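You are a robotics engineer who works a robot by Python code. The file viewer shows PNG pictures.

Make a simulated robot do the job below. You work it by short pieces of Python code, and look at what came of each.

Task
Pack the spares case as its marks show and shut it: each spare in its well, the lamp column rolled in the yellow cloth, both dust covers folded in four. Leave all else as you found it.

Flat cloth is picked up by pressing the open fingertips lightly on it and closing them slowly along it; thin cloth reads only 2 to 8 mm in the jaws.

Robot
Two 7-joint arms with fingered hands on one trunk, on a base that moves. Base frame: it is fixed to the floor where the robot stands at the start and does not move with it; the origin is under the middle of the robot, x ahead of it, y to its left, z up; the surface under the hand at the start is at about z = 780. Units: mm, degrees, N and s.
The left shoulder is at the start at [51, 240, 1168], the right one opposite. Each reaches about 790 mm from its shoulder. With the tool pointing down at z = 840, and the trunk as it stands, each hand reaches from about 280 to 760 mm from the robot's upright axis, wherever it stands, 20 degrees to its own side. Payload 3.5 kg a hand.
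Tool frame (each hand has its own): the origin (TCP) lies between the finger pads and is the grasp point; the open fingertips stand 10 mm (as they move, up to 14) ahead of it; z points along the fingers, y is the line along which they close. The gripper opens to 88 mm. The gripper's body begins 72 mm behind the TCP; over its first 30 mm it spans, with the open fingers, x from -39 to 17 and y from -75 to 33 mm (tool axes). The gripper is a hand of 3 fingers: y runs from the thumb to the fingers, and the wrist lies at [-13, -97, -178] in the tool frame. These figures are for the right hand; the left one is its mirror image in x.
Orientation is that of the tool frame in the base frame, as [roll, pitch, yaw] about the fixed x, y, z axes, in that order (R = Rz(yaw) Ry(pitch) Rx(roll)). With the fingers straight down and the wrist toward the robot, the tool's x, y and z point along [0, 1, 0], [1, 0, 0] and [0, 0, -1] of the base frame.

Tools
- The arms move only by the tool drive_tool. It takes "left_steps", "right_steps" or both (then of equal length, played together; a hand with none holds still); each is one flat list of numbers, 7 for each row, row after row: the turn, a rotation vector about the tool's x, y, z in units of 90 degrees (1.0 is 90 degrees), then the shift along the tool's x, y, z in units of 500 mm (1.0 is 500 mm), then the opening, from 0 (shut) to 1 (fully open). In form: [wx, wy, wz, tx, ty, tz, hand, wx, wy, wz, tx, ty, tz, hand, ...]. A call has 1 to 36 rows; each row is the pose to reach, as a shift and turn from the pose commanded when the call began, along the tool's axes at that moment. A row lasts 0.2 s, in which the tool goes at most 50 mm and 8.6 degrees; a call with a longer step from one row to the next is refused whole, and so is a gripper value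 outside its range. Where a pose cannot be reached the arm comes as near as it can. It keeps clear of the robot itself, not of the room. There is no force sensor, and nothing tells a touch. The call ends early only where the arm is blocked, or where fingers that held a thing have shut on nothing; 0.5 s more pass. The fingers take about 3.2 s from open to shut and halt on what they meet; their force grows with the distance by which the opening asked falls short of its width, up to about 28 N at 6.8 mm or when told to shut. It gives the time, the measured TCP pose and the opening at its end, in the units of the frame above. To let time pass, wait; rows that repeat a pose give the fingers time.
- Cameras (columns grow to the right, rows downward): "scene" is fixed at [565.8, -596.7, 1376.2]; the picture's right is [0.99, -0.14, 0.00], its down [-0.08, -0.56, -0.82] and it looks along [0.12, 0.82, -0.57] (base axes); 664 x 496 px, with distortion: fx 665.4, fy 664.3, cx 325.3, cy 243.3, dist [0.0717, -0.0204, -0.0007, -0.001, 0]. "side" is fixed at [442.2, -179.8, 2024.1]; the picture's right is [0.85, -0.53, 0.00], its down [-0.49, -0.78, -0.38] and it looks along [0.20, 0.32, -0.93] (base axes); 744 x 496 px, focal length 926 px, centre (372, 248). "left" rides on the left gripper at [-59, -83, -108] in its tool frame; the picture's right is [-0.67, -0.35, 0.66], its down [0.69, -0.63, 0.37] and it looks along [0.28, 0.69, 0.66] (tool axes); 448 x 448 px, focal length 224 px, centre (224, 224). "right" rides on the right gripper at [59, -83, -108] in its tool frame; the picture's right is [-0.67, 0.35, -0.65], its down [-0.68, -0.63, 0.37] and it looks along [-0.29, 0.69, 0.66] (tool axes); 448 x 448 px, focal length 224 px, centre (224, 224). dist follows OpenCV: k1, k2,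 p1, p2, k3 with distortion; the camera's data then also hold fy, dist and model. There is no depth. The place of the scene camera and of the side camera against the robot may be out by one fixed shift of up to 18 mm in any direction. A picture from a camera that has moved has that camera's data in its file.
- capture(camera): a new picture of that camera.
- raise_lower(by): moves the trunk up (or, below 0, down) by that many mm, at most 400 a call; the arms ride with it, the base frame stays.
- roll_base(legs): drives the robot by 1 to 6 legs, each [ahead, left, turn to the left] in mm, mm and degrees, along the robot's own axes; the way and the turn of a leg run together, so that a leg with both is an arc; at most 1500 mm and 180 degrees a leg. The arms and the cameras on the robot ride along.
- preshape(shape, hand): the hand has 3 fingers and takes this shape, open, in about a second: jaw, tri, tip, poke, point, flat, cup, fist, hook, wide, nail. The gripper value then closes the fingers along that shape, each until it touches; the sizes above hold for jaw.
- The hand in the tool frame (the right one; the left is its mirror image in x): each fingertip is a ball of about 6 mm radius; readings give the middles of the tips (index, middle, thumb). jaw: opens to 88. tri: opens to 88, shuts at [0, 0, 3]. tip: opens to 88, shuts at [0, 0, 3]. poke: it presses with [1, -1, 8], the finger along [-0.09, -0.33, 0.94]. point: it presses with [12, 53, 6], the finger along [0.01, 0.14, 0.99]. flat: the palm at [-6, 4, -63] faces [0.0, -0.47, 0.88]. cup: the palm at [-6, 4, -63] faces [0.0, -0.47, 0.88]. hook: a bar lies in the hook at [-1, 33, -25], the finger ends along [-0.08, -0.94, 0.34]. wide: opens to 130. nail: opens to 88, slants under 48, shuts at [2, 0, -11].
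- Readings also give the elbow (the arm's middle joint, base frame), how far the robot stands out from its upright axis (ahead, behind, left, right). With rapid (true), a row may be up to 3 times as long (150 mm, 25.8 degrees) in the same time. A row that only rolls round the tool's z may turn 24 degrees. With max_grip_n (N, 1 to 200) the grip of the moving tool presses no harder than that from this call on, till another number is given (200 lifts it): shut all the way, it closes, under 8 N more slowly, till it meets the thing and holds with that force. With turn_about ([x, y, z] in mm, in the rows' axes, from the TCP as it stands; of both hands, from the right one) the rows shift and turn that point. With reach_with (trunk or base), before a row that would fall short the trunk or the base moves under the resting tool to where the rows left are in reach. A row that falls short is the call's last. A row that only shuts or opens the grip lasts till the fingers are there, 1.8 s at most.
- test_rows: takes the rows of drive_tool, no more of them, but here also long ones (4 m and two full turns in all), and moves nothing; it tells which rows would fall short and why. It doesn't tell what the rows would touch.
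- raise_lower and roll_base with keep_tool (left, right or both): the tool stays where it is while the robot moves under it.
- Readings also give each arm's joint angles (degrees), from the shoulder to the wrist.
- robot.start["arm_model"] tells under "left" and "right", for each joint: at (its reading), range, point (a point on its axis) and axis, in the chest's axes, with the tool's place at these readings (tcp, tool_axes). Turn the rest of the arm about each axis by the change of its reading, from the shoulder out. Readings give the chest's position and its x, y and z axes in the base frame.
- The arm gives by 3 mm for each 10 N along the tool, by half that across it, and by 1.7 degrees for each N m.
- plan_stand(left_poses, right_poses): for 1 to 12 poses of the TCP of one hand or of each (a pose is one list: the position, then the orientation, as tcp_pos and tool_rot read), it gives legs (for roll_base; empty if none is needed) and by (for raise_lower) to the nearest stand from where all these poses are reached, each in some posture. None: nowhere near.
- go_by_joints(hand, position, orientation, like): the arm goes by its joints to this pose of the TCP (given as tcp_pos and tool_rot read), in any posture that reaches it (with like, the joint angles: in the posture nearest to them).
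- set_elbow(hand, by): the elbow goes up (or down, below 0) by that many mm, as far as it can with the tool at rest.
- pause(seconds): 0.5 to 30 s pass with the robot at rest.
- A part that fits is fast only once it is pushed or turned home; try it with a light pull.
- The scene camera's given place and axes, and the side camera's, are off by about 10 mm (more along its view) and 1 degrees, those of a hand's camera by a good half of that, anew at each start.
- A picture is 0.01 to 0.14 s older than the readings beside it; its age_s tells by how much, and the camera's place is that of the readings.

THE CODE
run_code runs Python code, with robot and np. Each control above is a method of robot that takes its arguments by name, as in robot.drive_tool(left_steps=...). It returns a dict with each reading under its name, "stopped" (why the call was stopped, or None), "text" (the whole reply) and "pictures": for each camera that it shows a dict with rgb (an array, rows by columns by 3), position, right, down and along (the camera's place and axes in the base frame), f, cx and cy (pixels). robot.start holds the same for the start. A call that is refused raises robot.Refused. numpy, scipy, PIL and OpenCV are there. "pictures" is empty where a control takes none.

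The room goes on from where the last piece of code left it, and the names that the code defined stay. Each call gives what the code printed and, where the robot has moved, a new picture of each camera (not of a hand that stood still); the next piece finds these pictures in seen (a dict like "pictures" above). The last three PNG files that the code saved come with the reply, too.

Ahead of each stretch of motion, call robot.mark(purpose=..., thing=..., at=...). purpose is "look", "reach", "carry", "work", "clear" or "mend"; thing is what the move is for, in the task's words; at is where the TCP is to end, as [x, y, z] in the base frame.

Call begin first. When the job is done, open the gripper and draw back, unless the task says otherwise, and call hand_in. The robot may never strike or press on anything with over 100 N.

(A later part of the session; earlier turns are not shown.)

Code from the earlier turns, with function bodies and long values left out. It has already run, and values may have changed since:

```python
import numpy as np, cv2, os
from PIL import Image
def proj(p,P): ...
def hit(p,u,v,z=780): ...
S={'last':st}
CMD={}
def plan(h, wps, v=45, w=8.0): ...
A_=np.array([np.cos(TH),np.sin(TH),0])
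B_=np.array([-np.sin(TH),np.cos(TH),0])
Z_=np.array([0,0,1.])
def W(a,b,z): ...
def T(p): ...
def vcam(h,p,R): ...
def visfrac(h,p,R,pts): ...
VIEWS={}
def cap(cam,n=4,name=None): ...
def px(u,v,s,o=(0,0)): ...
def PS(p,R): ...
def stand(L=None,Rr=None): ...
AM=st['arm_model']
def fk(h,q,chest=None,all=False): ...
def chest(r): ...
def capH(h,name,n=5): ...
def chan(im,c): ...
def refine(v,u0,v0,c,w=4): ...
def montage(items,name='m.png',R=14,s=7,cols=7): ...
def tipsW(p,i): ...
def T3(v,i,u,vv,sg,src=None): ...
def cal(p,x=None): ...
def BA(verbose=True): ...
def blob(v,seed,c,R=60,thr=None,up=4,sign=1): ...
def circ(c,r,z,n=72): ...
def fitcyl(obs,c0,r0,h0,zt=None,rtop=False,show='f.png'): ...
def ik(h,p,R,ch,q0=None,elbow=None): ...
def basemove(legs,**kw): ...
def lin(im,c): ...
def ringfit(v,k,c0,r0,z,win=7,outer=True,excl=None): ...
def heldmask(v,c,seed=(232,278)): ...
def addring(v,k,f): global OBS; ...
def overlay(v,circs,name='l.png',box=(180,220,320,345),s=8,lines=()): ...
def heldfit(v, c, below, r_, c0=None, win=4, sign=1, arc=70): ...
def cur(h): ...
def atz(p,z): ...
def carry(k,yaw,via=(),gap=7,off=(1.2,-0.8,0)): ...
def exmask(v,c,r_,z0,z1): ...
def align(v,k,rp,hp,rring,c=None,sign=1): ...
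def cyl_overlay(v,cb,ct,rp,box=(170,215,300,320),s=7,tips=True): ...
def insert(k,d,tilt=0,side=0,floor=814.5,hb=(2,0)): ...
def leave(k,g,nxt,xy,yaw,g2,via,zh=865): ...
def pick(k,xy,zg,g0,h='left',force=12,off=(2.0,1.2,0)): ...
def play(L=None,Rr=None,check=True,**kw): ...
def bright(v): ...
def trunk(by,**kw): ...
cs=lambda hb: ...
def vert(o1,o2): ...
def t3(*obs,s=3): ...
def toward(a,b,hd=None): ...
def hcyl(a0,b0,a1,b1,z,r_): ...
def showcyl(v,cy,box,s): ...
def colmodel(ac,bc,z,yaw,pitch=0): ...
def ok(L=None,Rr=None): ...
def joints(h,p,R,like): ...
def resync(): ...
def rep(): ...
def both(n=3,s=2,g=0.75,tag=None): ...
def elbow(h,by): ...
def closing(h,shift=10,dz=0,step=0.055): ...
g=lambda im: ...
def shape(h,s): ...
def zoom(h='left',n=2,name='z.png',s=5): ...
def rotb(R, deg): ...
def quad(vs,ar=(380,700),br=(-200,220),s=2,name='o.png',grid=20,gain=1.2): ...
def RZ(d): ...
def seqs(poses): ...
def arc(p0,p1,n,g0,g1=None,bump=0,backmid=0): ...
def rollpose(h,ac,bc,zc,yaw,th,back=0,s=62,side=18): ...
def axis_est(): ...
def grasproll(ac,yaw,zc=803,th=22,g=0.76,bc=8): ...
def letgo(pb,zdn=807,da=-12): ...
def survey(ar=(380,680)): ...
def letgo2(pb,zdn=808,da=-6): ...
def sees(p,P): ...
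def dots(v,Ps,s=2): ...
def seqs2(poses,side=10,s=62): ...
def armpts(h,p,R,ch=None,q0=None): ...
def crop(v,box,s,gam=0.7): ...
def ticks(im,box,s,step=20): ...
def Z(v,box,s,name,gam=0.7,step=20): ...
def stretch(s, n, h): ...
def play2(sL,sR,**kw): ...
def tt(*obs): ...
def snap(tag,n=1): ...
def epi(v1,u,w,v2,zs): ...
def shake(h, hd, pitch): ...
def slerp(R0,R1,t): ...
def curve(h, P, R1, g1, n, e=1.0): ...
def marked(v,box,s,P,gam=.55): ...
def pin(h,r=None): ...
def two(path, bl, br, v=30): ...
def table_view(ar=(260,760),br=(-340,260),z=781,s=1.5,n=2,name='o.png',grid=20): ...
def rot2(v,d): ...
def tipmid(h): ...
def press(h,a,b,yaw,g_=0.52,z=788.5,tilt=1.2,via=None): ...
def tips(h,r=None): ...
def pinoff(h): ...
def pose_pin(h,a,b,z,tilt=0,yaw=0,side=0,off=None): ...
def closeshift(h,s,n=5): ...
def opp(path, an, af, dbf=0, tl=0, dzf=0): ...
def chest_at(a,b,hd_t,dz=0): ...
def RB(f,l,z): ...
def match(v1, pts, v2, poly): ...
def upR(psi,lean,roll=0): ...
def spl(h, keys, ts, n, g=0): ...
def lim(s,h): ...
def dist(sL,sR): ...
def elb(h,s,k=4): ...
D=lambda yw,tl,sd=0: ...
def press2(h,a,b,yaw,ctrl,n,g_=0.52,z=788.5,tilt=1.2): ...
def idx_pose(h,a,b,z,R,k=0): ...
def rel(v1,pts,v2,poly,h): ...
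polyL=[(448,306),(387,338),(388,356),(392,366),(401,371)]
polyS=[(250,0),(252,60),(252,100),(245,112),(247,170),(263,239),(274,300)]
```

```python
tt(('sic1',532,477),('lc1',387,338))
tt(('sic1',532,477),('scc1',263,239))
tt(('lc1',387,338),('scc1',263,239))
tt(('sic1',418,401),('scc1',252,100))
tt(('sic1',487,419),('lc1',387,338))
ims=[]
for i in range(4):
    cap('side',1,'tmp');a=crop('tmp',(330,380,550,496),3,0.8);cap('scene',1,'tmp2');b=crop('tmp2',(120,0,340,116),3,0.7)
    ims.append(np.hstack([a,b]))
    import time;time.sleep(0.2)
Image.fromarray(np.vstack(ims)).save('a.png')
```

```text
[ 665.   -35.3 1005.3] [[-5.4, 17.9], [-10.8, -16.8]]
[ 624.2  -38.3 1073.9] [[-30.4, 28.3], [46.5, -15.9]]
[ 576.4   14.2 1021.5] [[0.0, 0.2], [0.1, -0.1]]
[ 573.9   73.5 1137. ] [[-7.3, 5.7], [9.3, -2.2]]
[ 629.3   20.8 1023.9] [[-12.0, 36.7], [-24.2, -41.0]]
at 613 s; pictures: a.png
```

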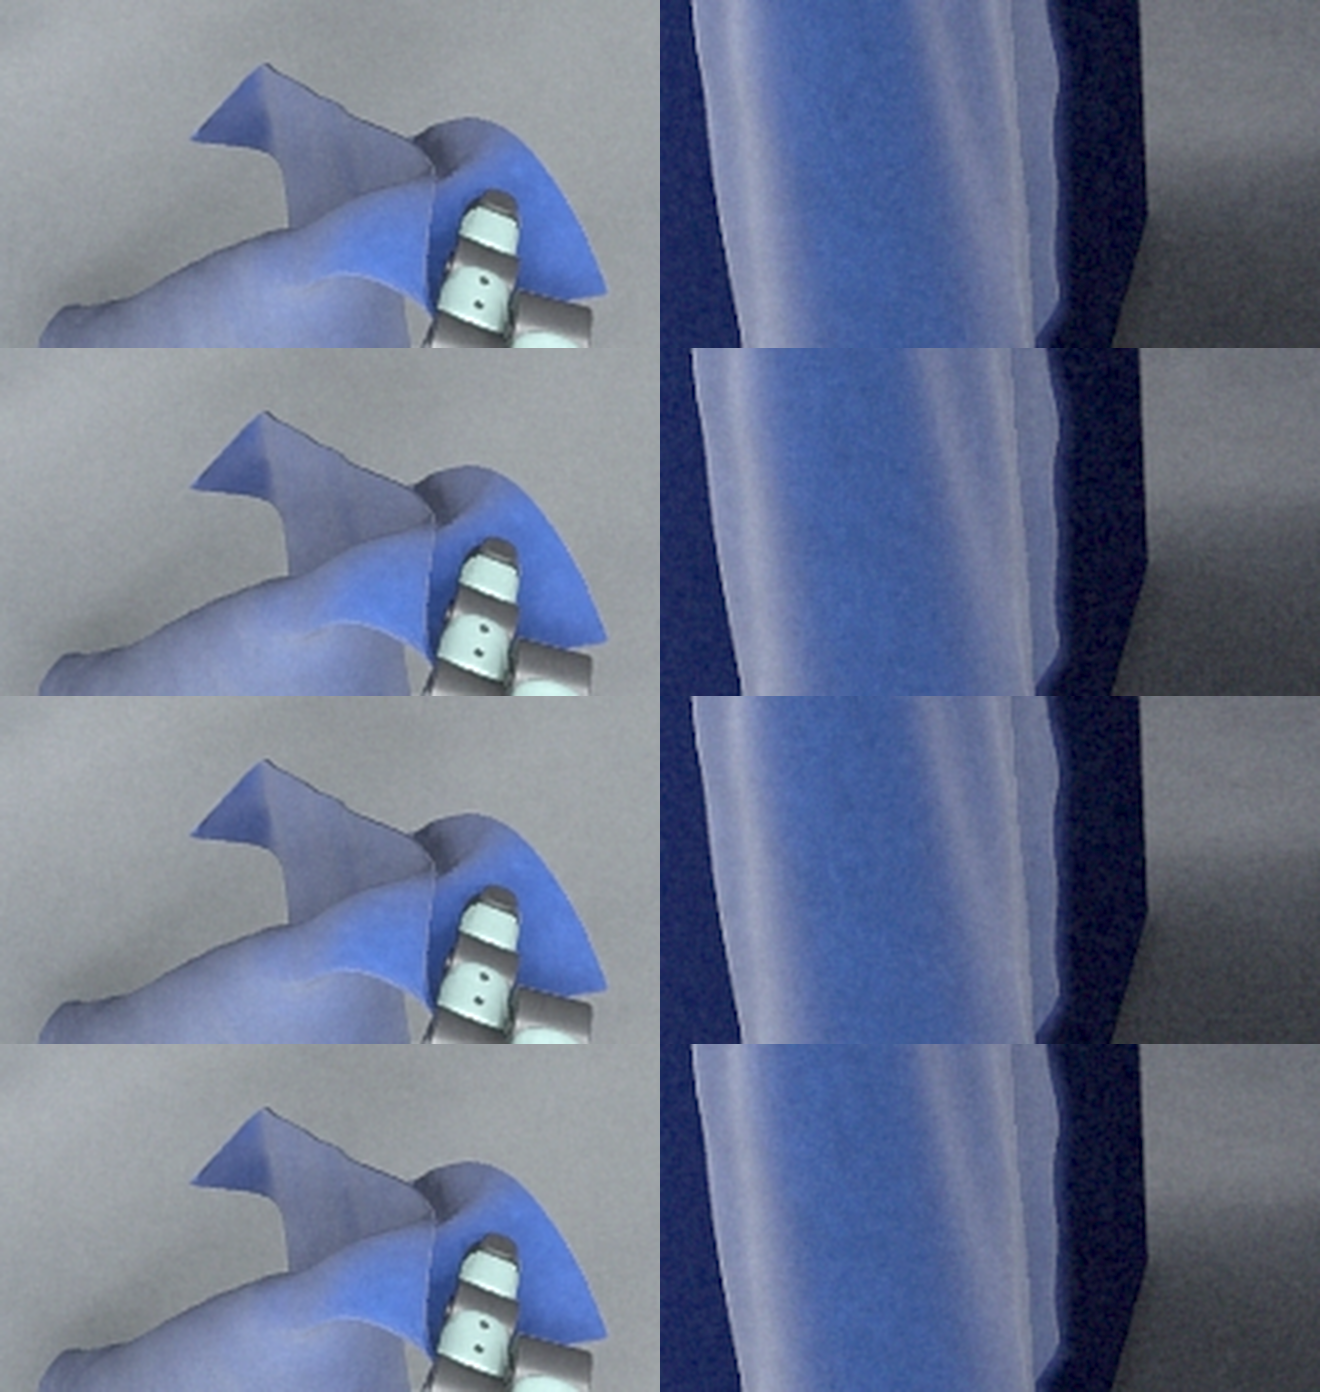

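```python
robot.mark(purpose='mend',thing='blue dust cover',at=W(495,125,1120).tolist())
s=plan('left',[(W(495,125,1120),shake('left',-45,5),0.5,30)])
r=play(L=s);print(r['stopped'],elb('left',s,2) if False else T(np.array(r['left_elbow'])) if 'left_elbow' in r else list(r.keys()))
snap('c2',2)
Z('sic2',(260,300,550,496),4,'a.png',0.8,10)
Z('lc2',(150,130,448,448),4,'b.png',0.5,20)
```

```text
t=614.8 stop=None
 left: [508.1, 42.3, 1119.2] [180.0, 84.8, 125.7] w=43.7 el=[172.0, 225.0, 899.0] q=[15.3, 17.8, 2.0, 141.6, 31.2, -74.2, 119.7]
 right: [544.1, -133.9, 1462.0] [110.0, -0.2, 135.5] w=0.0 el=[209.0, -483.0, 1377.0] q=[126.5, 60.5, -86.9, 91.7, 144.2, 11.1, -26.4]
 base=[0.1, -79.4, -8.8] chest=[2.5, -79.8, 1180.5] trunk=[-256.0, 198.0]
None [132.51 250.3  899.  ]
at 615 s; pictures: scene, left, side, a.png, b.png
```

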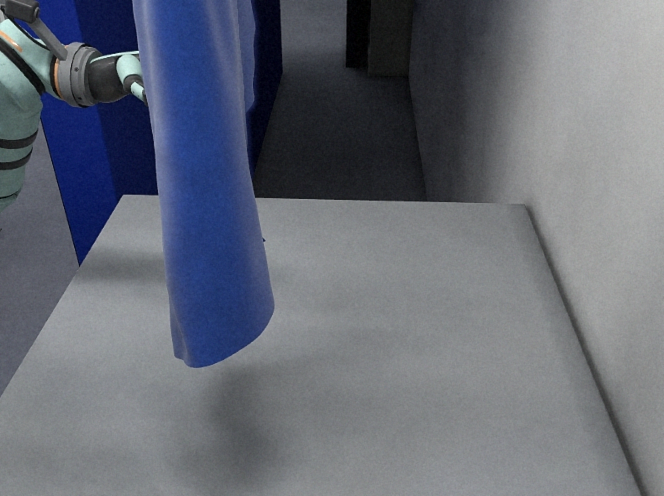

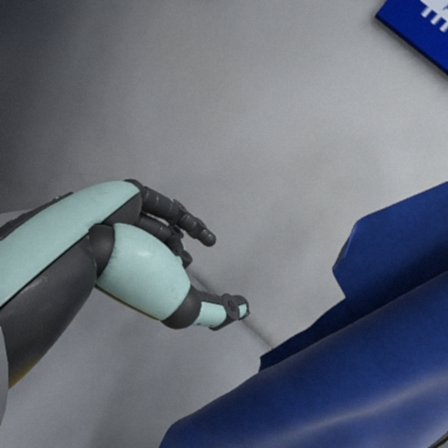

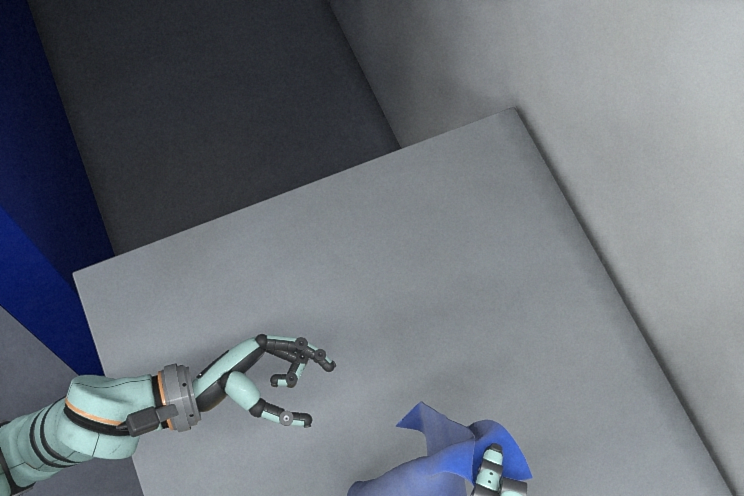

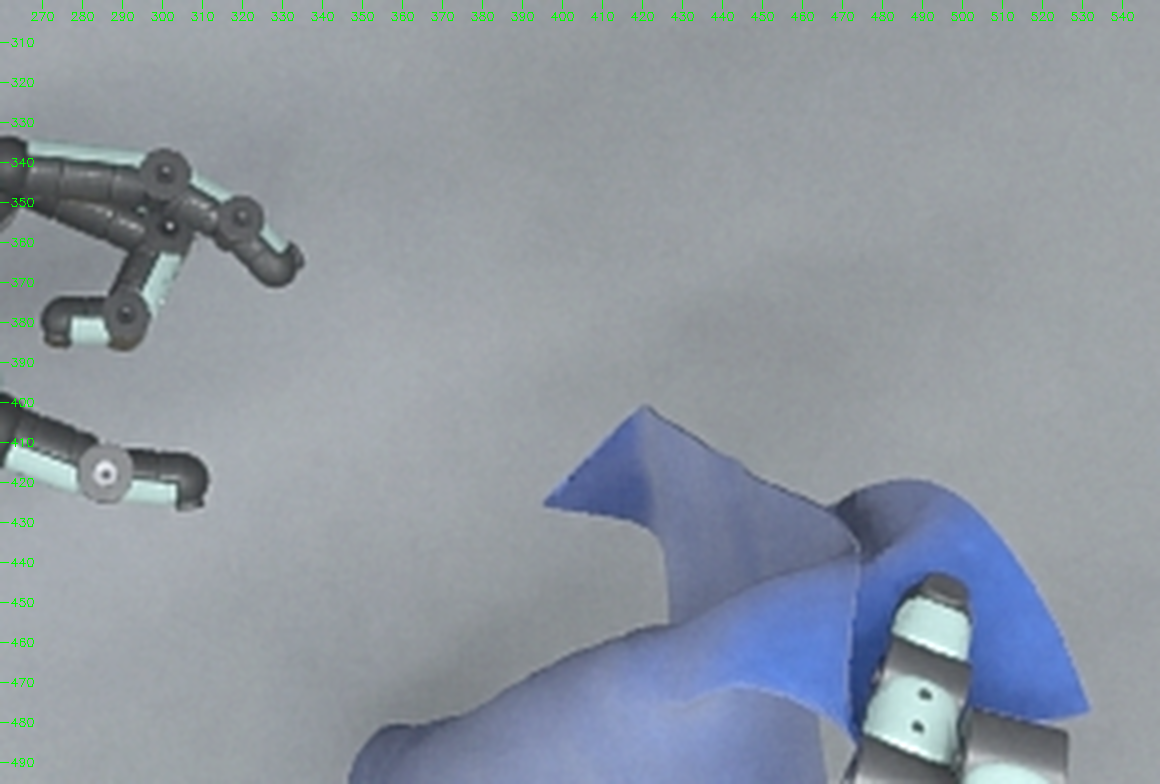

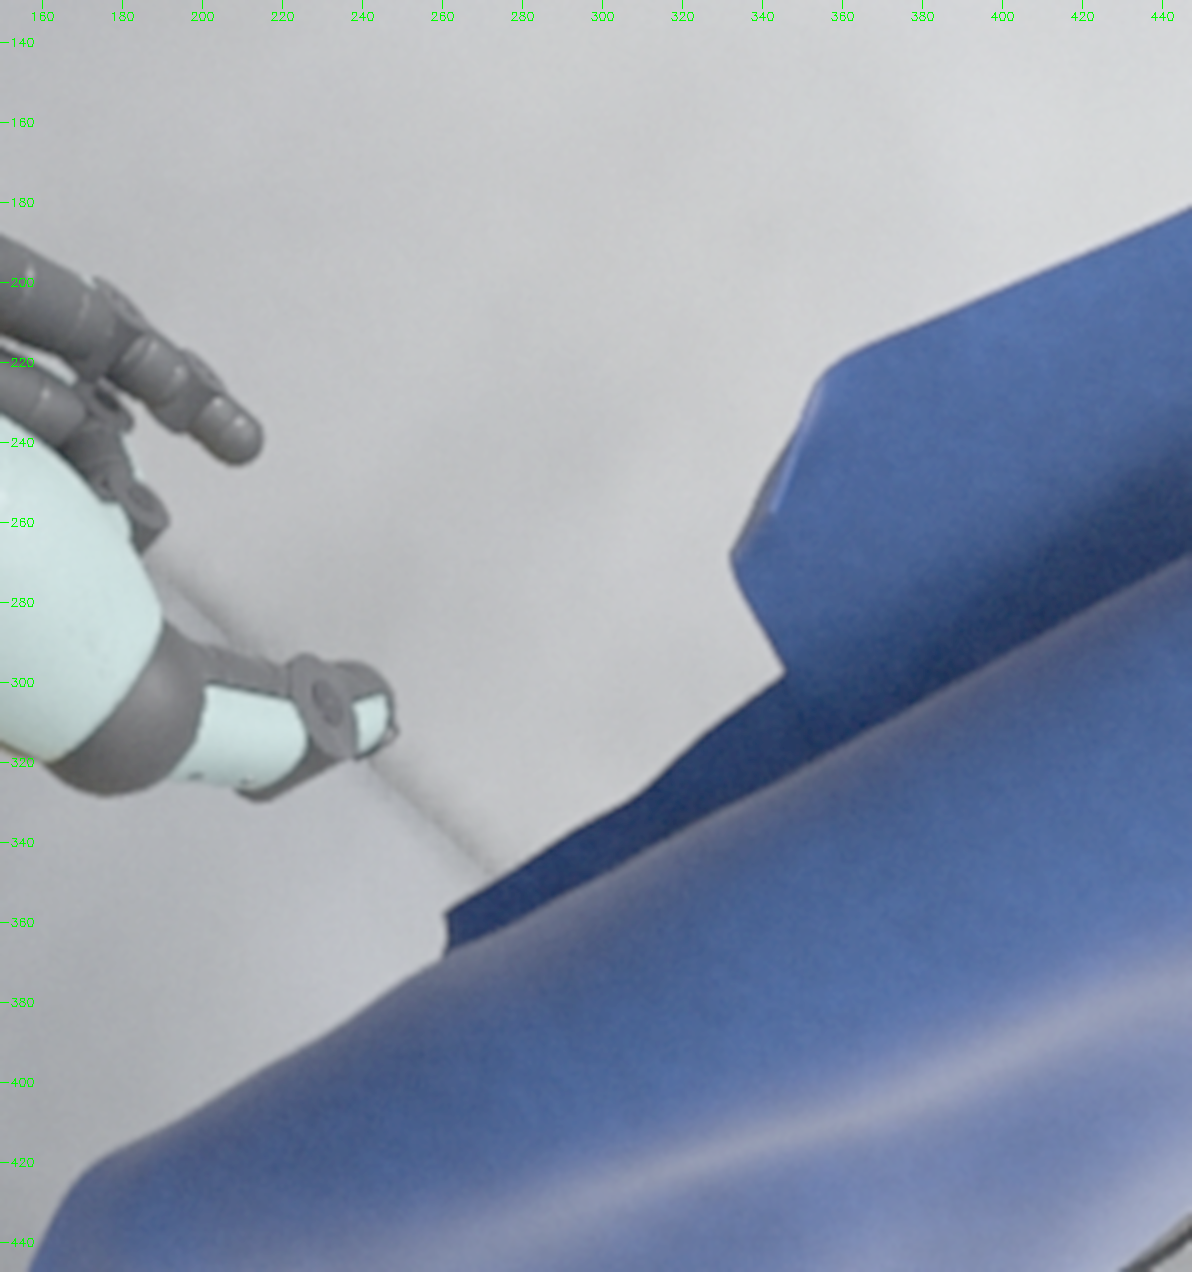

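```python
P0=tt(('sic2',395.5,425),('lc2',343,257.5))
P1=tt(('sic2',420.5,401),('lc2',355,223))
P2=tt(('sic2',422,431),('lc2',332,268))
tt(('scc2',254,100),('lc2',356,222))
tt(('scc2',264,240),('lc2',261,358))
print('side vs fingertips');print(tips('left'))
for p in tips('left'): print(proj(cal('sic2'),p if np.linalg.norm(p[:2]-CMD['left'][0][:2])<80 else W(*p)).round(1))
match('lc2',[(448,181),(400,202),(360,218),(346,297),(310,328)],'scc2',[(252,0),(254,60),(254,100),(247,112),(247,170),(263,239)])
Z('lc2',(310,200,390,310),10,'b.png',0.45,10)
Z('scc2',(220,60,280,140),10,'a.png',0.6,10)
```

```text
[ 549.4   55.6 1169.9] [[-0.1, 2.1], [-1.5, -2.1]]
[ 575.4   61.1 1195.9] [[0.2, 3.0], [-1.9, -2.5]]
[ 571.5   44.4 1153.4] [[-0.1, 1.5], [-0.9, -1.4]]
[ 576.1   46.9 1173.1] [[3.6, -30.9], [-11.3, 26.6]]
[ 577.2   13.5 1020.7] [[-0.1, 0.1], [0.0, -0.1]]
side vs fingertips
[[516.5, 143.0, 1118.4], [475.7, 103.6, 1118.8]]
[328.  368.9]
[253.1 359.4]
(448, 181) [ 575.   34. 1247.] [252.   0.] 56.2
(400, 202) [ 575.   47. 1229.] [252.   0.] 1.3
(360, 218) [ 572.   60. 1201.] [253.  31.] 0.0
(346, 297) [ 569.   15. 1142.] [247. 118.] 1.1
(310, 328) [ 566.   14. 1095.] [247. 170.] 0.8
at 615 s; pictures: b.png, a.png
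```

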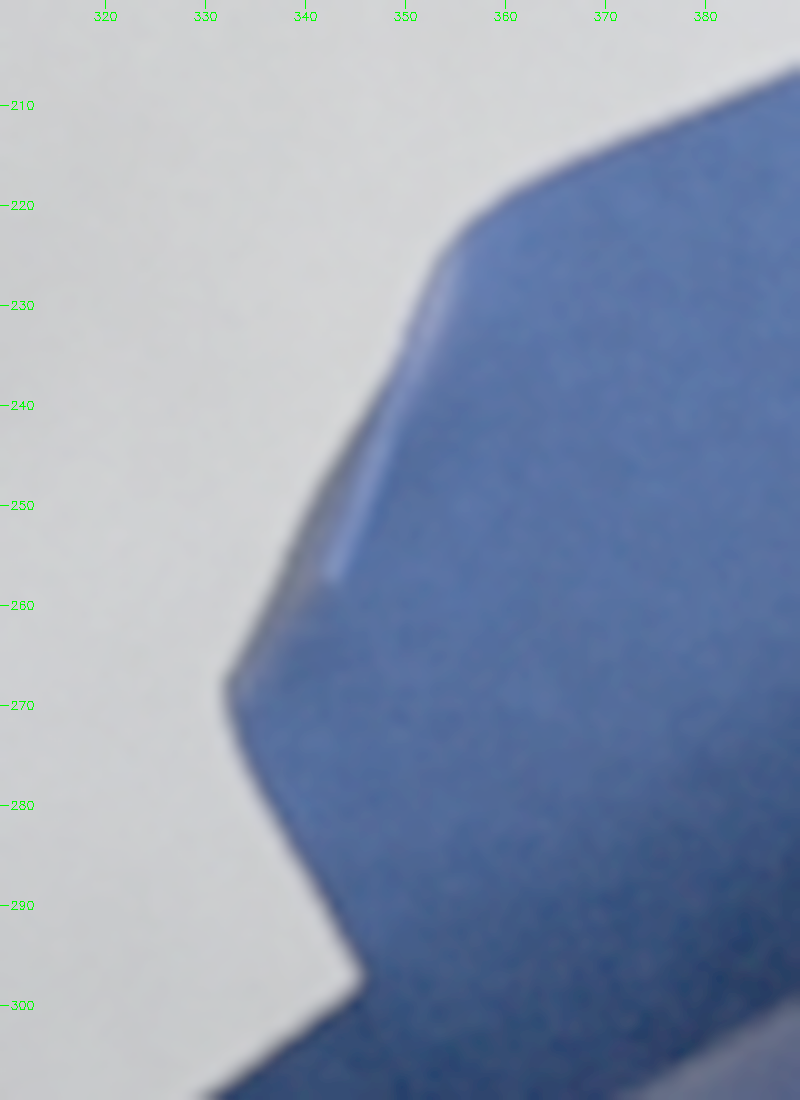

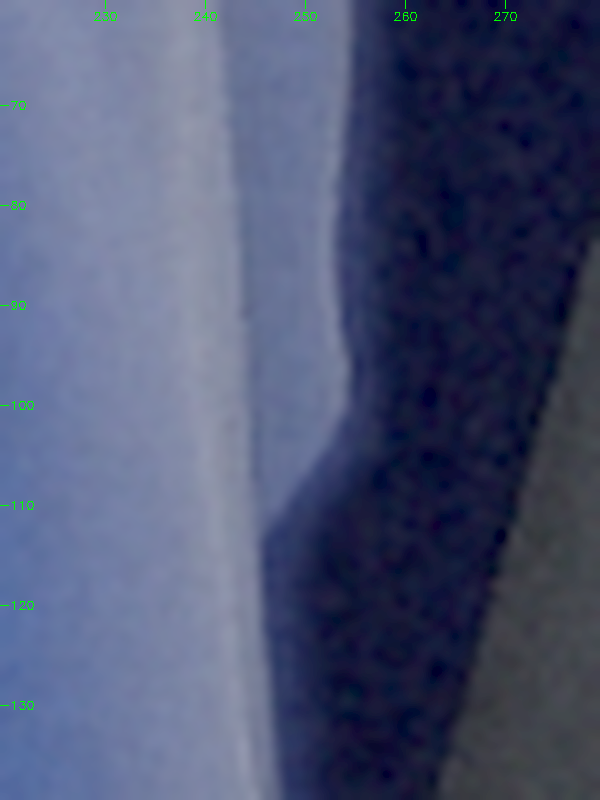

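```python
V=lambda a,b,z:a*A_+b*B_+z*Z_
y=V(0.58,0.76,-0.29);y/=np.linalg.norm(y)
z=shake('left',-40,16)[:,2];z=z-y*(y@z);z/=np.linalg.norm(z)
RS=np.array([np.cross(y,z),y,z]).T
tgt=W(569,52,1173);off=pinoff('left');print(off,[ (RS.T@(W(*P)-tgt)).round() for P in (P0,P1,P2)])
p=tgt-RS@off
robot.mark(purpose='mend',thing='blue dust cover',at=p.tolist())
s=curve('left',[p-z*65,p-z*25,p],RS,0.48,7,e=1.6)
r=play(L=s)
snap('c3',2)
Z('sic3',(300,330,550,496),5,'a.png',0.8,10)
Z('lc3',(150,170,330,350),6,'b.png',0.5,10)
```

```text
[ 0.35 -0.25  3.  ] [array([ 10.,  -8., -16.]), array([-24.,   4.,  -7.]), array([17.,  1., 12.])]
t=617.1 stop=None
 left: [567.6, -39.4, 1173.0] [-132.8, 67.0, 178.1] w=43.1 el=[314.0, 129.0, 978.0] q=[48.5, 10.5, -4.3, 125.6, 43.1, -122.8, 152.8]
 right: [543.9, -134.7, 1462.4] [109.9, -0.2, 135.6] w=0.0 el=[208.0, -483.0, 1377.0] q=[126.8, 60.6, -87.1, 91.8, 144.4, 11.1, -26.4]
 base=[0.1, -79.4, -8.8] chest=[3.3, -80.3, 1179.9] trunk=[-256.0, 198.0]
at 617 s; pictures: scene, left, side, a.png, b.png
```

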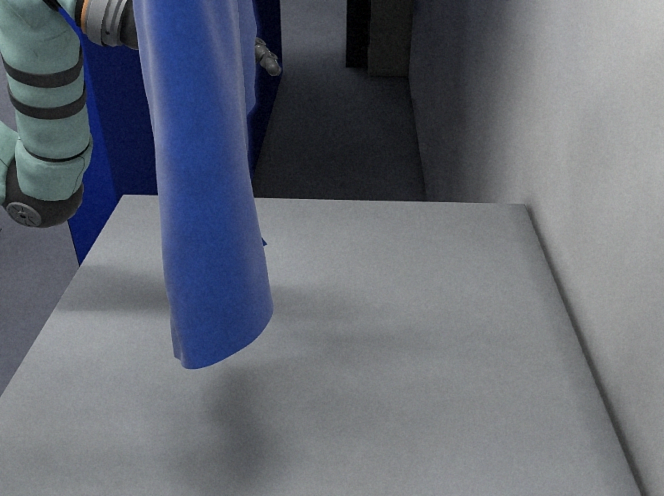

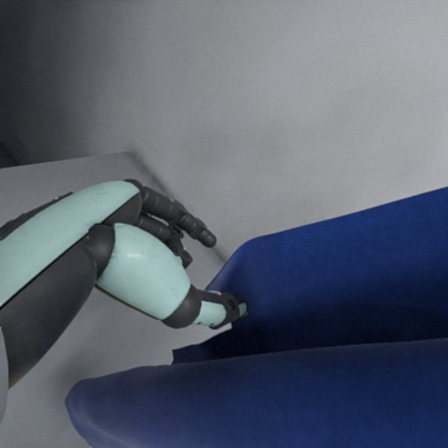

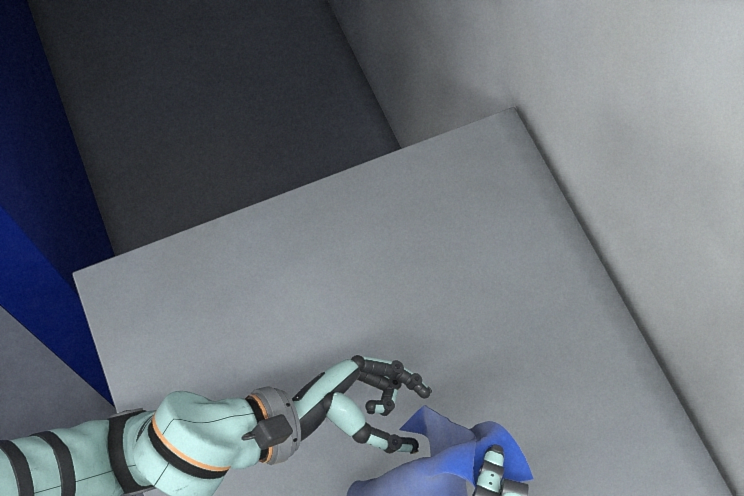

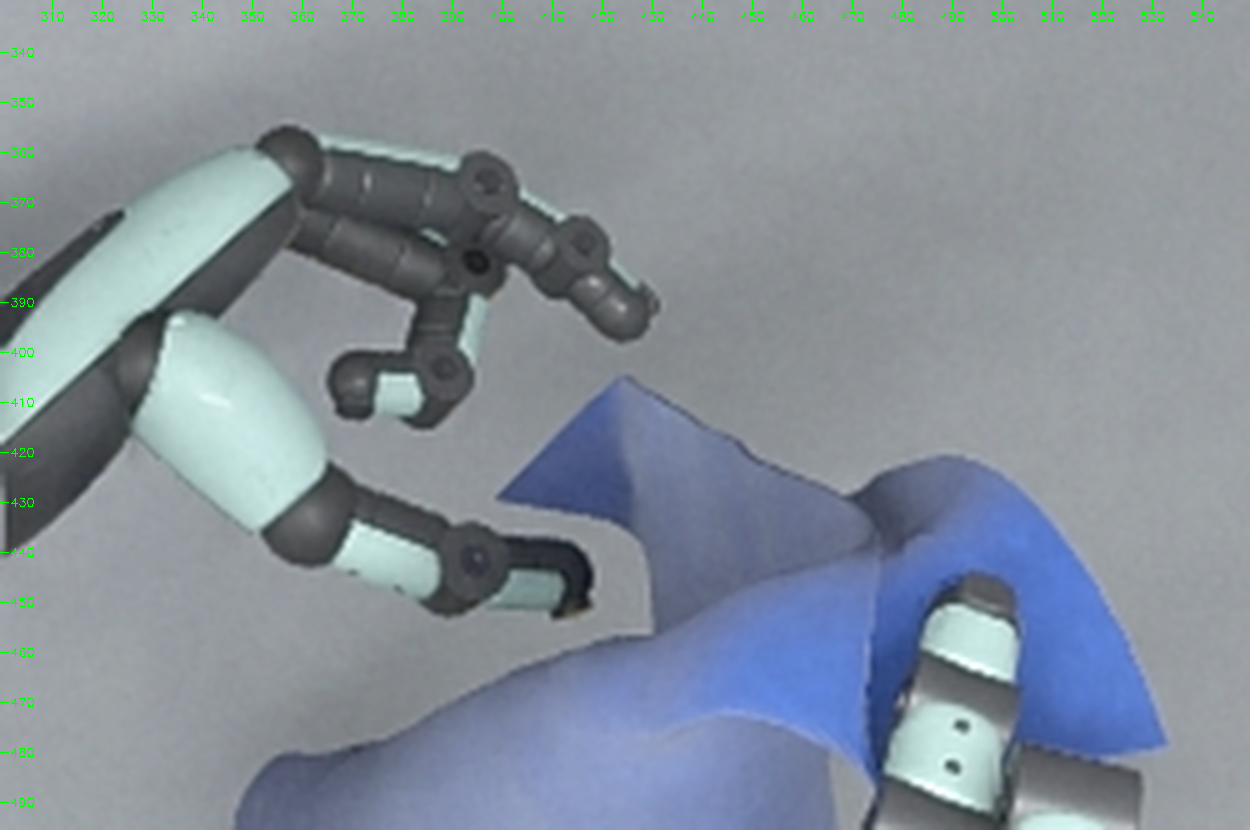

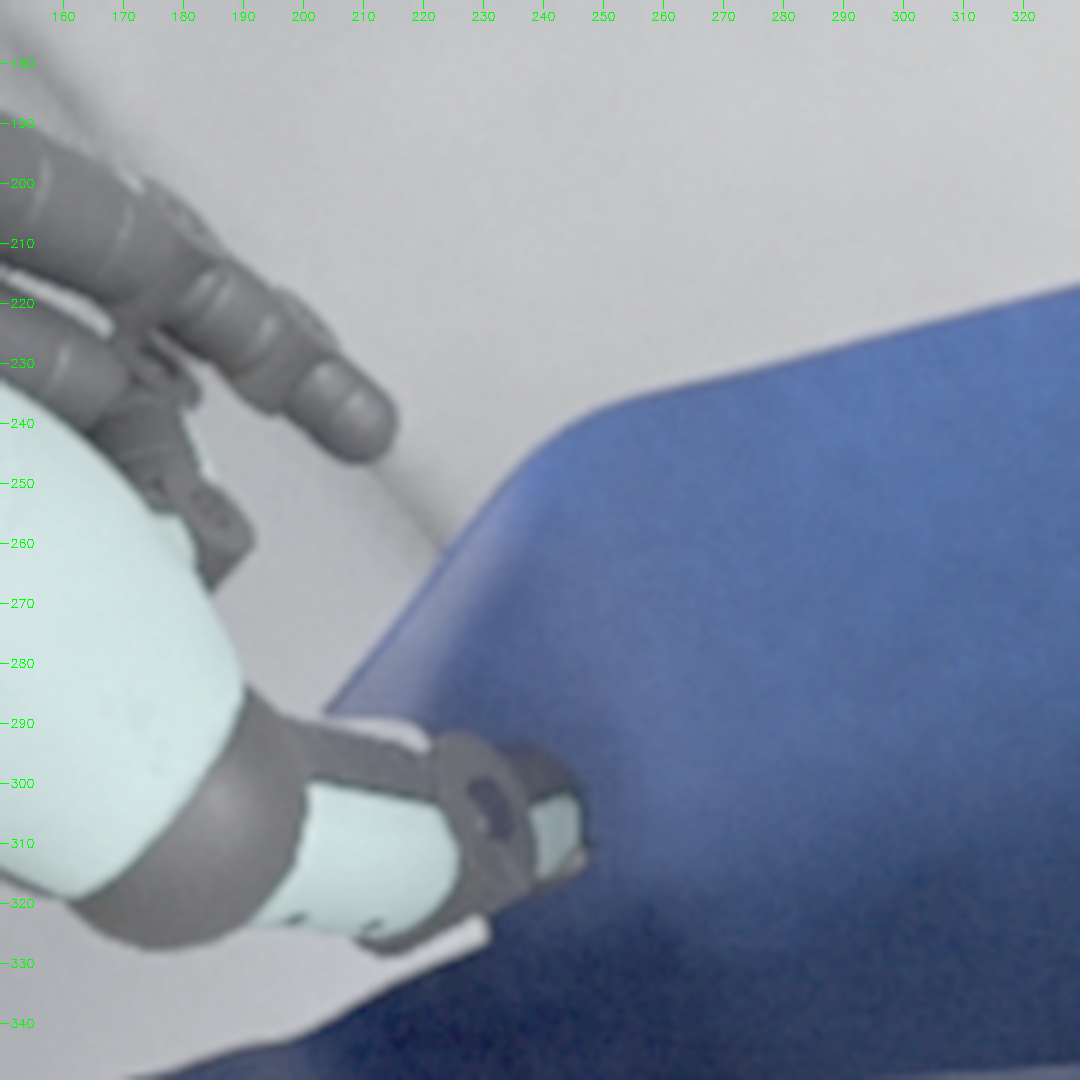

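```python
for o in [(('sic3',399,429),('lc3',203.5,288.5)),(('sic3',424.5,405),('lc3',243,241)),(('sic3',425,435),('lc3',221,293))]:
    X=tt(*o);print('  rel',(CMD['left'][1].T@(W(*X)-pin('left'))).round(1))
print(proj(cal('sic3'),pin('left')),proj(cal('lc3'),pin('left')))
```

```text
[ 551.5   52.2 1165.9] [[0.0, 1.5], [-0.5, -2.1]]
  rel [12.8 -8.  -9.9]
[ 578.2   58.3 1193.5] [[0.3, 1.3], [-0.8, -1.7]]
  rel [-23.4   4.   -2. ]
[ 572.7   39.9 1150.2] [[-0.1, 2.2], [-0.6, -2.7]]
  rel [19.6 -0.6 17.4]
[415.96 421.34] [222.31 267.58]
at 617 s; pictures: none, as the robot has not moved
```

```python
p,R,g=CMD['left'];p2=p+R@np.array([1.5,1.0,7.5])
robot.mark(purpose='mend',thing='blue dust cover',at=p2.tolist())
r=play(L=[(p2,R,0.42),(p2,R,0.0)],max_grip_n=15)
snap('c4',2)
Z('sic4',(300,330,550,496),5,'a.png',0.8,10)
Z('lc4',(150,170,330,350),6,'b.png',0.5,10)
```

```text
t=620.5 stop=None
 left: [572.3, -44.2, 1169.2] [-132.8, 67.0, 178.1] w=0.0 el=[314.0, 131.0, 978.0] q=[48.4, 10.8, -5.2, 124.3, 41.7, -120.6, 152.6]
 right: [544.0, -134.7, 1462.4] [110.0, -0.2, 135.6] w=0.0 el=[208.0, -483.0, 1377.0] q=[126.8, 60.6, -87.1, 91.7, 144.4, 11.1, -26.4]
 base=[0.1, -79.4, -8.8] chest=[3.3, -80.3, 1179.9] trunk=[-256.0, 198.0]
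at 621 s; pictures: scene, left, side, a.png, b.png
```

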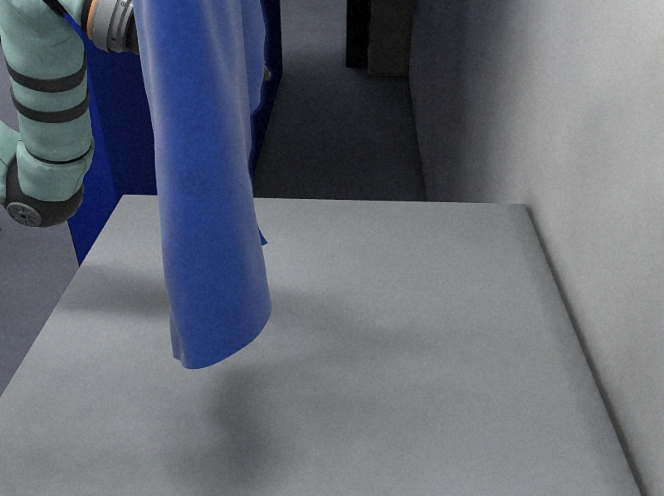

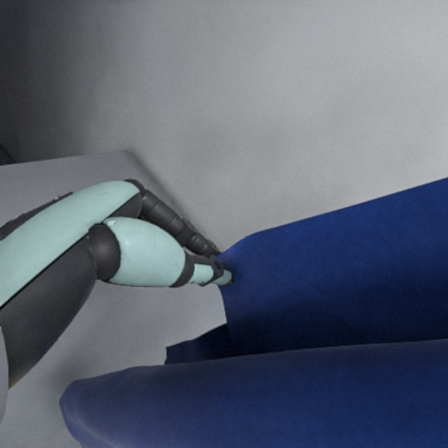

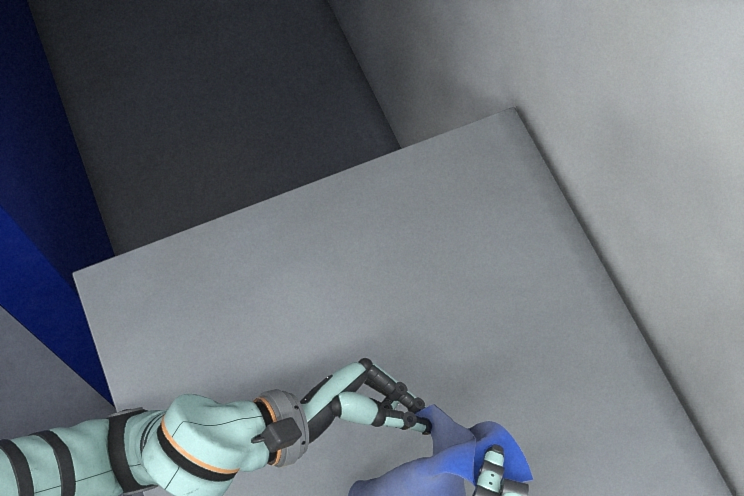

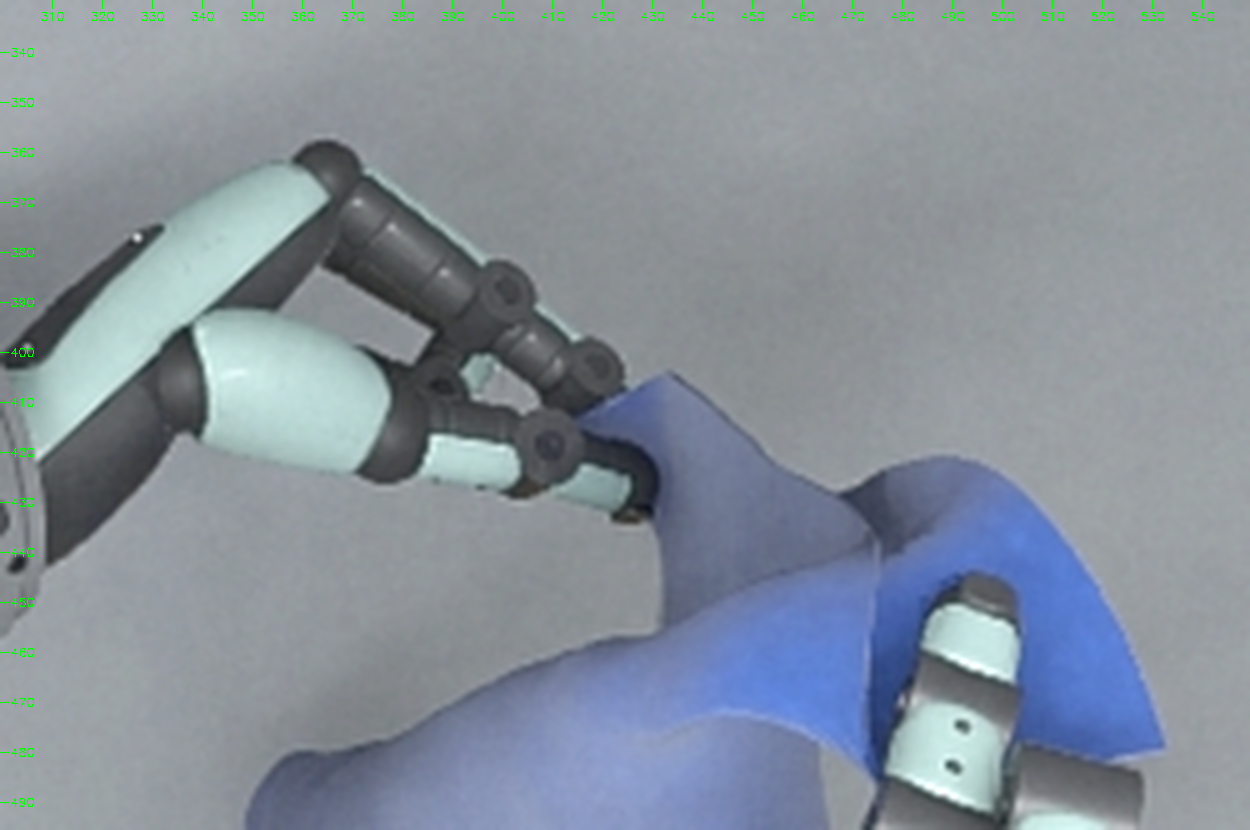

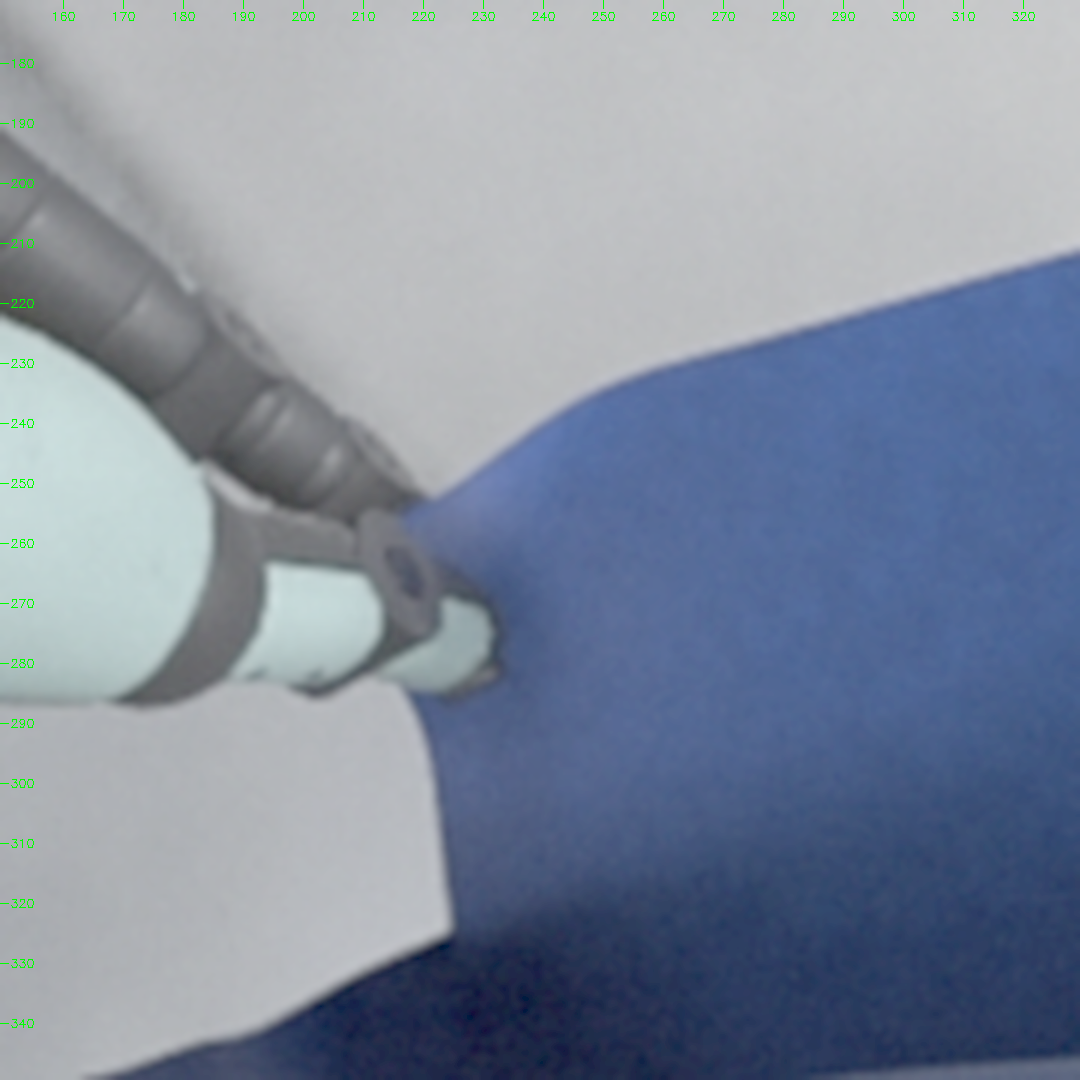

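```python
ch=chest(S['last'])
def chk(h,a,b,z,R,q0=None):
    p=W(a,b,z)-R@pinoff(h);q,e,pts=ik(h,p,R,ch,q0);print(h,(a,b,z),q.round(),round(e,1),'el',T(pts[3]).round(),'wr',T(pts[5]).round());return q
print(np.array(AM['left']['range']).round().tolist())
qL=[40,20,0,100,0,-90,90];
for a,z,tl in [(720,1290,55),(760,1250,55),(650,1190,40),(520,1080,15),(430,1010,0),(400,1010,0),(400,1010,-10),(520,950,0),(640,810,5),(660,810,10)]:
    print(a,z,tl,ok(L=[(W(a,126,z),D(0,tl,-10),0)]),'|',ok(Rr=[(W(a,-206,z),D(0,tl,-20),0)]))
```

```text
[[-66.0, 170.0], [-23.0, 147.0], [-147.0, 147.0], [2.0, 144.0], [-164.0, 164.0], [-164.0, 164.0], [-172.0, 172.0]]
720 1290 55 True | right hand would fall short: row 1 (row 1: joint 3, 5 at its end (1 is at the shoulder); short by 154.0 mm and 41.0 degrees; another posture of the arm reaches the last pose; with reach_with the robot looks for a place from which 
760 1250 55 True | right hand would fall short: row 1 (row 1: joint 3, 5 at its end (1 is at the shoulder); short by 171.0 mm and 39.0 degrees; another posture of the arm reaches the last pose; with reach_with the robot looks for a place from which 
650 1190 40 True | right hand would fall short: row 1 (row 1: joint 3, 5 at its end (1 is at the shoulder); short by 185.0 mm and 45.0 degrees; another posture of the arm reaches the last pose; with reach_with the robot looks for a place from which 
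520 1080 15 True | right hand would fall short: row 1 (row 1: joint 1, 3, 5 at its end (1 is at the shoulder); short by 265.0 mm and 57.0 degrees; another posture of the arm reaches the last pose; with reach_with the robot looks for a place from whi
430 1010 0 True | right hand would fall short: row 1 (row 1: joint 1, 3, 5 at its end (1 is at the shoulder); short by 323.0 mm and 64.0 degrees; another posture of the arm reaches the last pose; with reach_with the robot looks for a place from whi
400 1010 0 True | right hand would fall short: row 1 (row 1: joint 1, 3, 5 at its end (1 is at the shoulder); short by 348.0 mm and 66.0 degrees; another posture of the arm reaches the last pose; with reach_with the robot looks for a place from whi
400 1010 -10 True | right hand would fall short: row 1 (row 1: joint 1, 5 at its end (1 is at the shoulder); short by 352.0 mm and 71.0 degrees; another posture of the arm reaches the last pose; with reach_with the robot looks for a place from which 
520 950 0 True | right hand would fall short: row 1 (row 1: joint 3, 5 at its end (1 is at the shoulder); short by 333.0 mm and 60.0 degrees; another posture of the arm reaches the last pose; with reach_with the robot looks for a place from which 
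640 810 5 True | right hand would fall short: row 1 (row 1: joint 3, 5 at its end (1 is at the shoulder); short by 350.0 mm and 49.0 degrees; another posture of the arm reaches the last pose; with reach_with the robot looks for a place from which 
660 810 10 True | right hand would fall short: row 1 (row 1: joint 3, 5 at its end (1 is at the shoulder); short by 339.0 mm and 46.0 degrees; another posture of the arm reaches the last pose; with reach_with the robot looks for a place from which
at 622 s; pictures: scene, side
```

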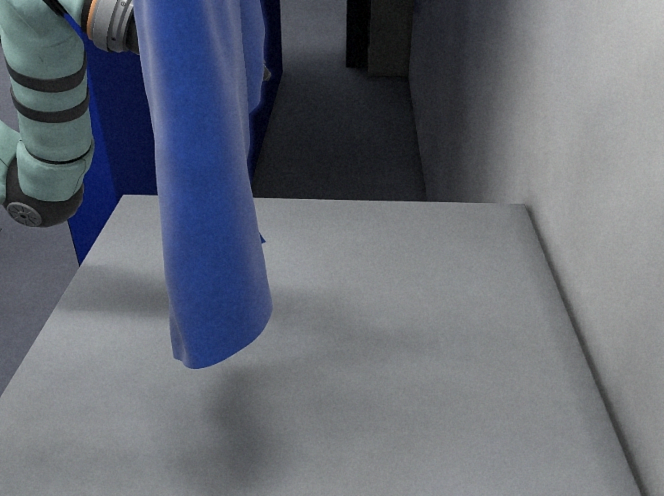

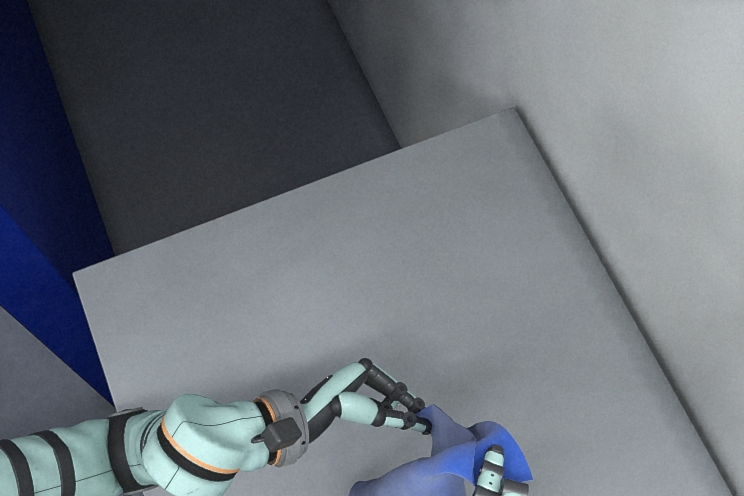

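```python
print(np.array(AM['right']['range']).round().tolist())
print(S['last']['right_joint angles'])
rng=np.random.default_rng(0)
for (a,b,z,R) in [(560,-40,1459,D(55,70)),(720,-206,1290,D(0,55,0)),(720,-206,1290,D(30,55,0)),(430,-206,1010,D(0,0,0)),(640,-206,810,D(0,5,0))]:
    p=W(a,b,z)-R@pinoff('right');sol=[]
    for k in range(14):
        q0=np.r_[rng.uniform(20,100),rng.uniform(10,60),rng.uniform(-80,30),90,rng.uniform(-150,150),rng.choice([-70,70]),rng.uniform(-150,150)]
        q,e,pts=ik('right',p,R,ch,q0)
        if e<1: sol.append((q.round(),T(pts[3]).round()))
    print((a,b,z))
    for q,e in sorted(sol,key=lambda s:(s[0][5]>0,s[1][2])): print('   ',q,e)
```

```text
[[-66.0, 170.0], [-23.0, 147.0], [-147.0, 147.0], [2.0, 144.0], [-164.0, 164.0], [-164.0, 164.0], [-172.0, 172.0]]
[126.8, 60.6, -87.1, 91.7, 144.4, 11.1, -26.4]
(560, -40, 1459)
    [ 87.  15.   1.  90.  68. -63.  19.] [ 379. -296. 1167.]
    [ 95.  44. -33.  90.  69. -32.  37.] [ 360. -410. 1245.]
    [ 97.  47. -39.  90.  67. -28.  41.] [ 354. -420. 1259.]
    [111.  57. -64.  91.  41. -12.  75.] [ 320. -444. 1324.]
    [111.  57. -64.  91.  41. -12.  76.] [ 319. -444. 1324.]
    [112.  57. -65.  91.  39. -11.  78.] [ 318. -444. 1326.]
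    [119.  59. -76.  91.   1.  -9. 121.] [ 302. -445. 1353.]
    [122.  60. -81.  91. -14.  -9. 139.] [ 296. -444. 1362.]
    [129.  60. -91.  91. -38. -12. 169.] [ 283. -439. 1383.]
    [  87.   18.   -3.   90. -143.   60.  169.] [ 380. -312. 1172.]
    [  95.   44.  -34.   90. -127.   31. -158.] [ 360. -411. 1246.]
    [ 109.   56.  -60.   91. -138.   14. -120.] [ 325. -442. 1315.]
    [ 115.   58.  -69.   91. -157.   10.  -94.] [ 313. -445. 1336.]
(720, -206, 1290)
    [ 73.   9.   2.  86.   9. -72.  37.] [ 361. -291. 1087.]
    [ 79. -13.  30.  87.  -3. -64.   6.] [ 336. -188. 1096.]
    [ 73.  20.  -9.  86.  15. -73.  49.] [ 366. -337. 1103.]
    [ 75.  27. -18.  86.  19. -74.  58.] [ 367. -367. 1121.]
    [ 77.  32. -25.  86.  22. -74.  65.] [ 366. -387. 1139.]
    [ 79.  36. -30.  87.  25. -74.  70.] [ 365. -400. 1153.]
    [ 84.  43. -42.  87.  28. -72.  80.] [ 360. -422. 1188.]
    [105.  55. -78.  88.  35. -66. 105.] [ 336. -440. 1288.]
    [ 75.  -4.  18.  86. 145.  68. 162.] [ 348. -229. 1084.]
    [ 77.  -9.  25.  86. 143.  65. 156.] [ 341. -206. 1089.]
(720, -206, 1290)
    [ 73.  16.  13.  79.  57. -67.   2.] [ 365. -329. 1097.]
    [105.  63. -84.  80.  28. -11.  85.] [ 313. -478. 1292.]
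    [  73.   15.   14.   79. -161.   68.  144.] [ 365. -326. 1097.]
    [  73.   15.   14.   79. -161.   68.  144.] [ 365. -326. 1097.]
    [  72.   19.    9.   79. -157.   64.  149.] [ 364. -345. 1099.]
    [  72.   20.    8.   79. -156.   64.  150.] [ 364. -348. 1100.]
    [ 98. -13.  73.  80. 161.  87.  96.] [ 346. -173. 1176.]
    [ 98. -13.  73.  80. 161.  87.  96.] [ 346. -173. 1176.]
    [ 98. -13.  73.  80. 161.  87.  96.] [ 346. -173. 1176.]
    [  80.   52.  -38.   79. -132.   32. -166.] [ 339. -466. 1189.]
    [  83.   54.  -43.   79. -131.   29. -162.] [ 336. -471. 1201.]
    [  99.   62.  -74.   80. -143.   14. -122.] [ 317. -481. 1272.]
    [ 106.   63.  -85.   80. -161.   11.  -96.] [ 312. -477. 1295.]
    [ 115.   63. -100.   80.  160.   10.  -49.] [ 305. -468. 1324.]
(430, -206, 1010)
    [  81.   63.  -68.  136.   89. -108.  127.] [ 312. -505. 1201.]
    [  91.   65.  -79.  136.   86. -100.  127.] [ 311. -501. 1238.]
    [ 147.   43. -144.  135.   64.  -44.  144.] [ 267. -353. 1436.]
    [  54.   44.  -36.  135.  161.  147. -169.] [ 301. -470. 1057.]
    [  81.   62.  -68.  136. -161.  109. -123.] [ 312. -505. 1200.]
    [  98.   65.  -87.  136. -152.   94. -109.] [ 309. -496. 1262.]
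    [ 101.   65.  -91.  136. -150.   91. -106.] [ 308. -493. 1274.]
(640, -206, 810)
    [ 41.  -2.   0.  72.  12. -74.  35.] [ 252. -281.  942.]
    [ 42.   7. -13.  72.  21. -75.  46.] [ 263. -321.  948.]
    [ 43. -14.  20.  72.   0. -70.  19.] [ 244. -225.  951.]
    [ 45. -18.  27.  72.  -4. -68.  13.] [ 244. -206.  959.]
    [ 45. -19.  29.  72.  -5. -68.  12.] [ 244. -203.  960.]
    [ 46. -20.  31.  72.  -6. -67.  10.] [ 244. -198.  963.]
    [ 60.  34. -63.  73.  45. -65.  81.] [ 325. -411. 1044.]
    [ 69.  37. -78.  73.  49. -59.  90.] [ 343. -413. 1083.]
    [ 44. -16.  23.  72. 140.  70. 158.] [ 244. -218.  953.]
    [  72.   37.  -83.   73. -161.   57. -118.] [ 348. -411. 1095.]
    [  89.   35. -114.   73. -149.   44.  -93.] [ 372. -377. 1164.]
    [  97.   29. -129.   72. -145.   35.  -77.] [ 379. -344. 1193.]
at 622 s; pictures: none, as the robot has not moved
```

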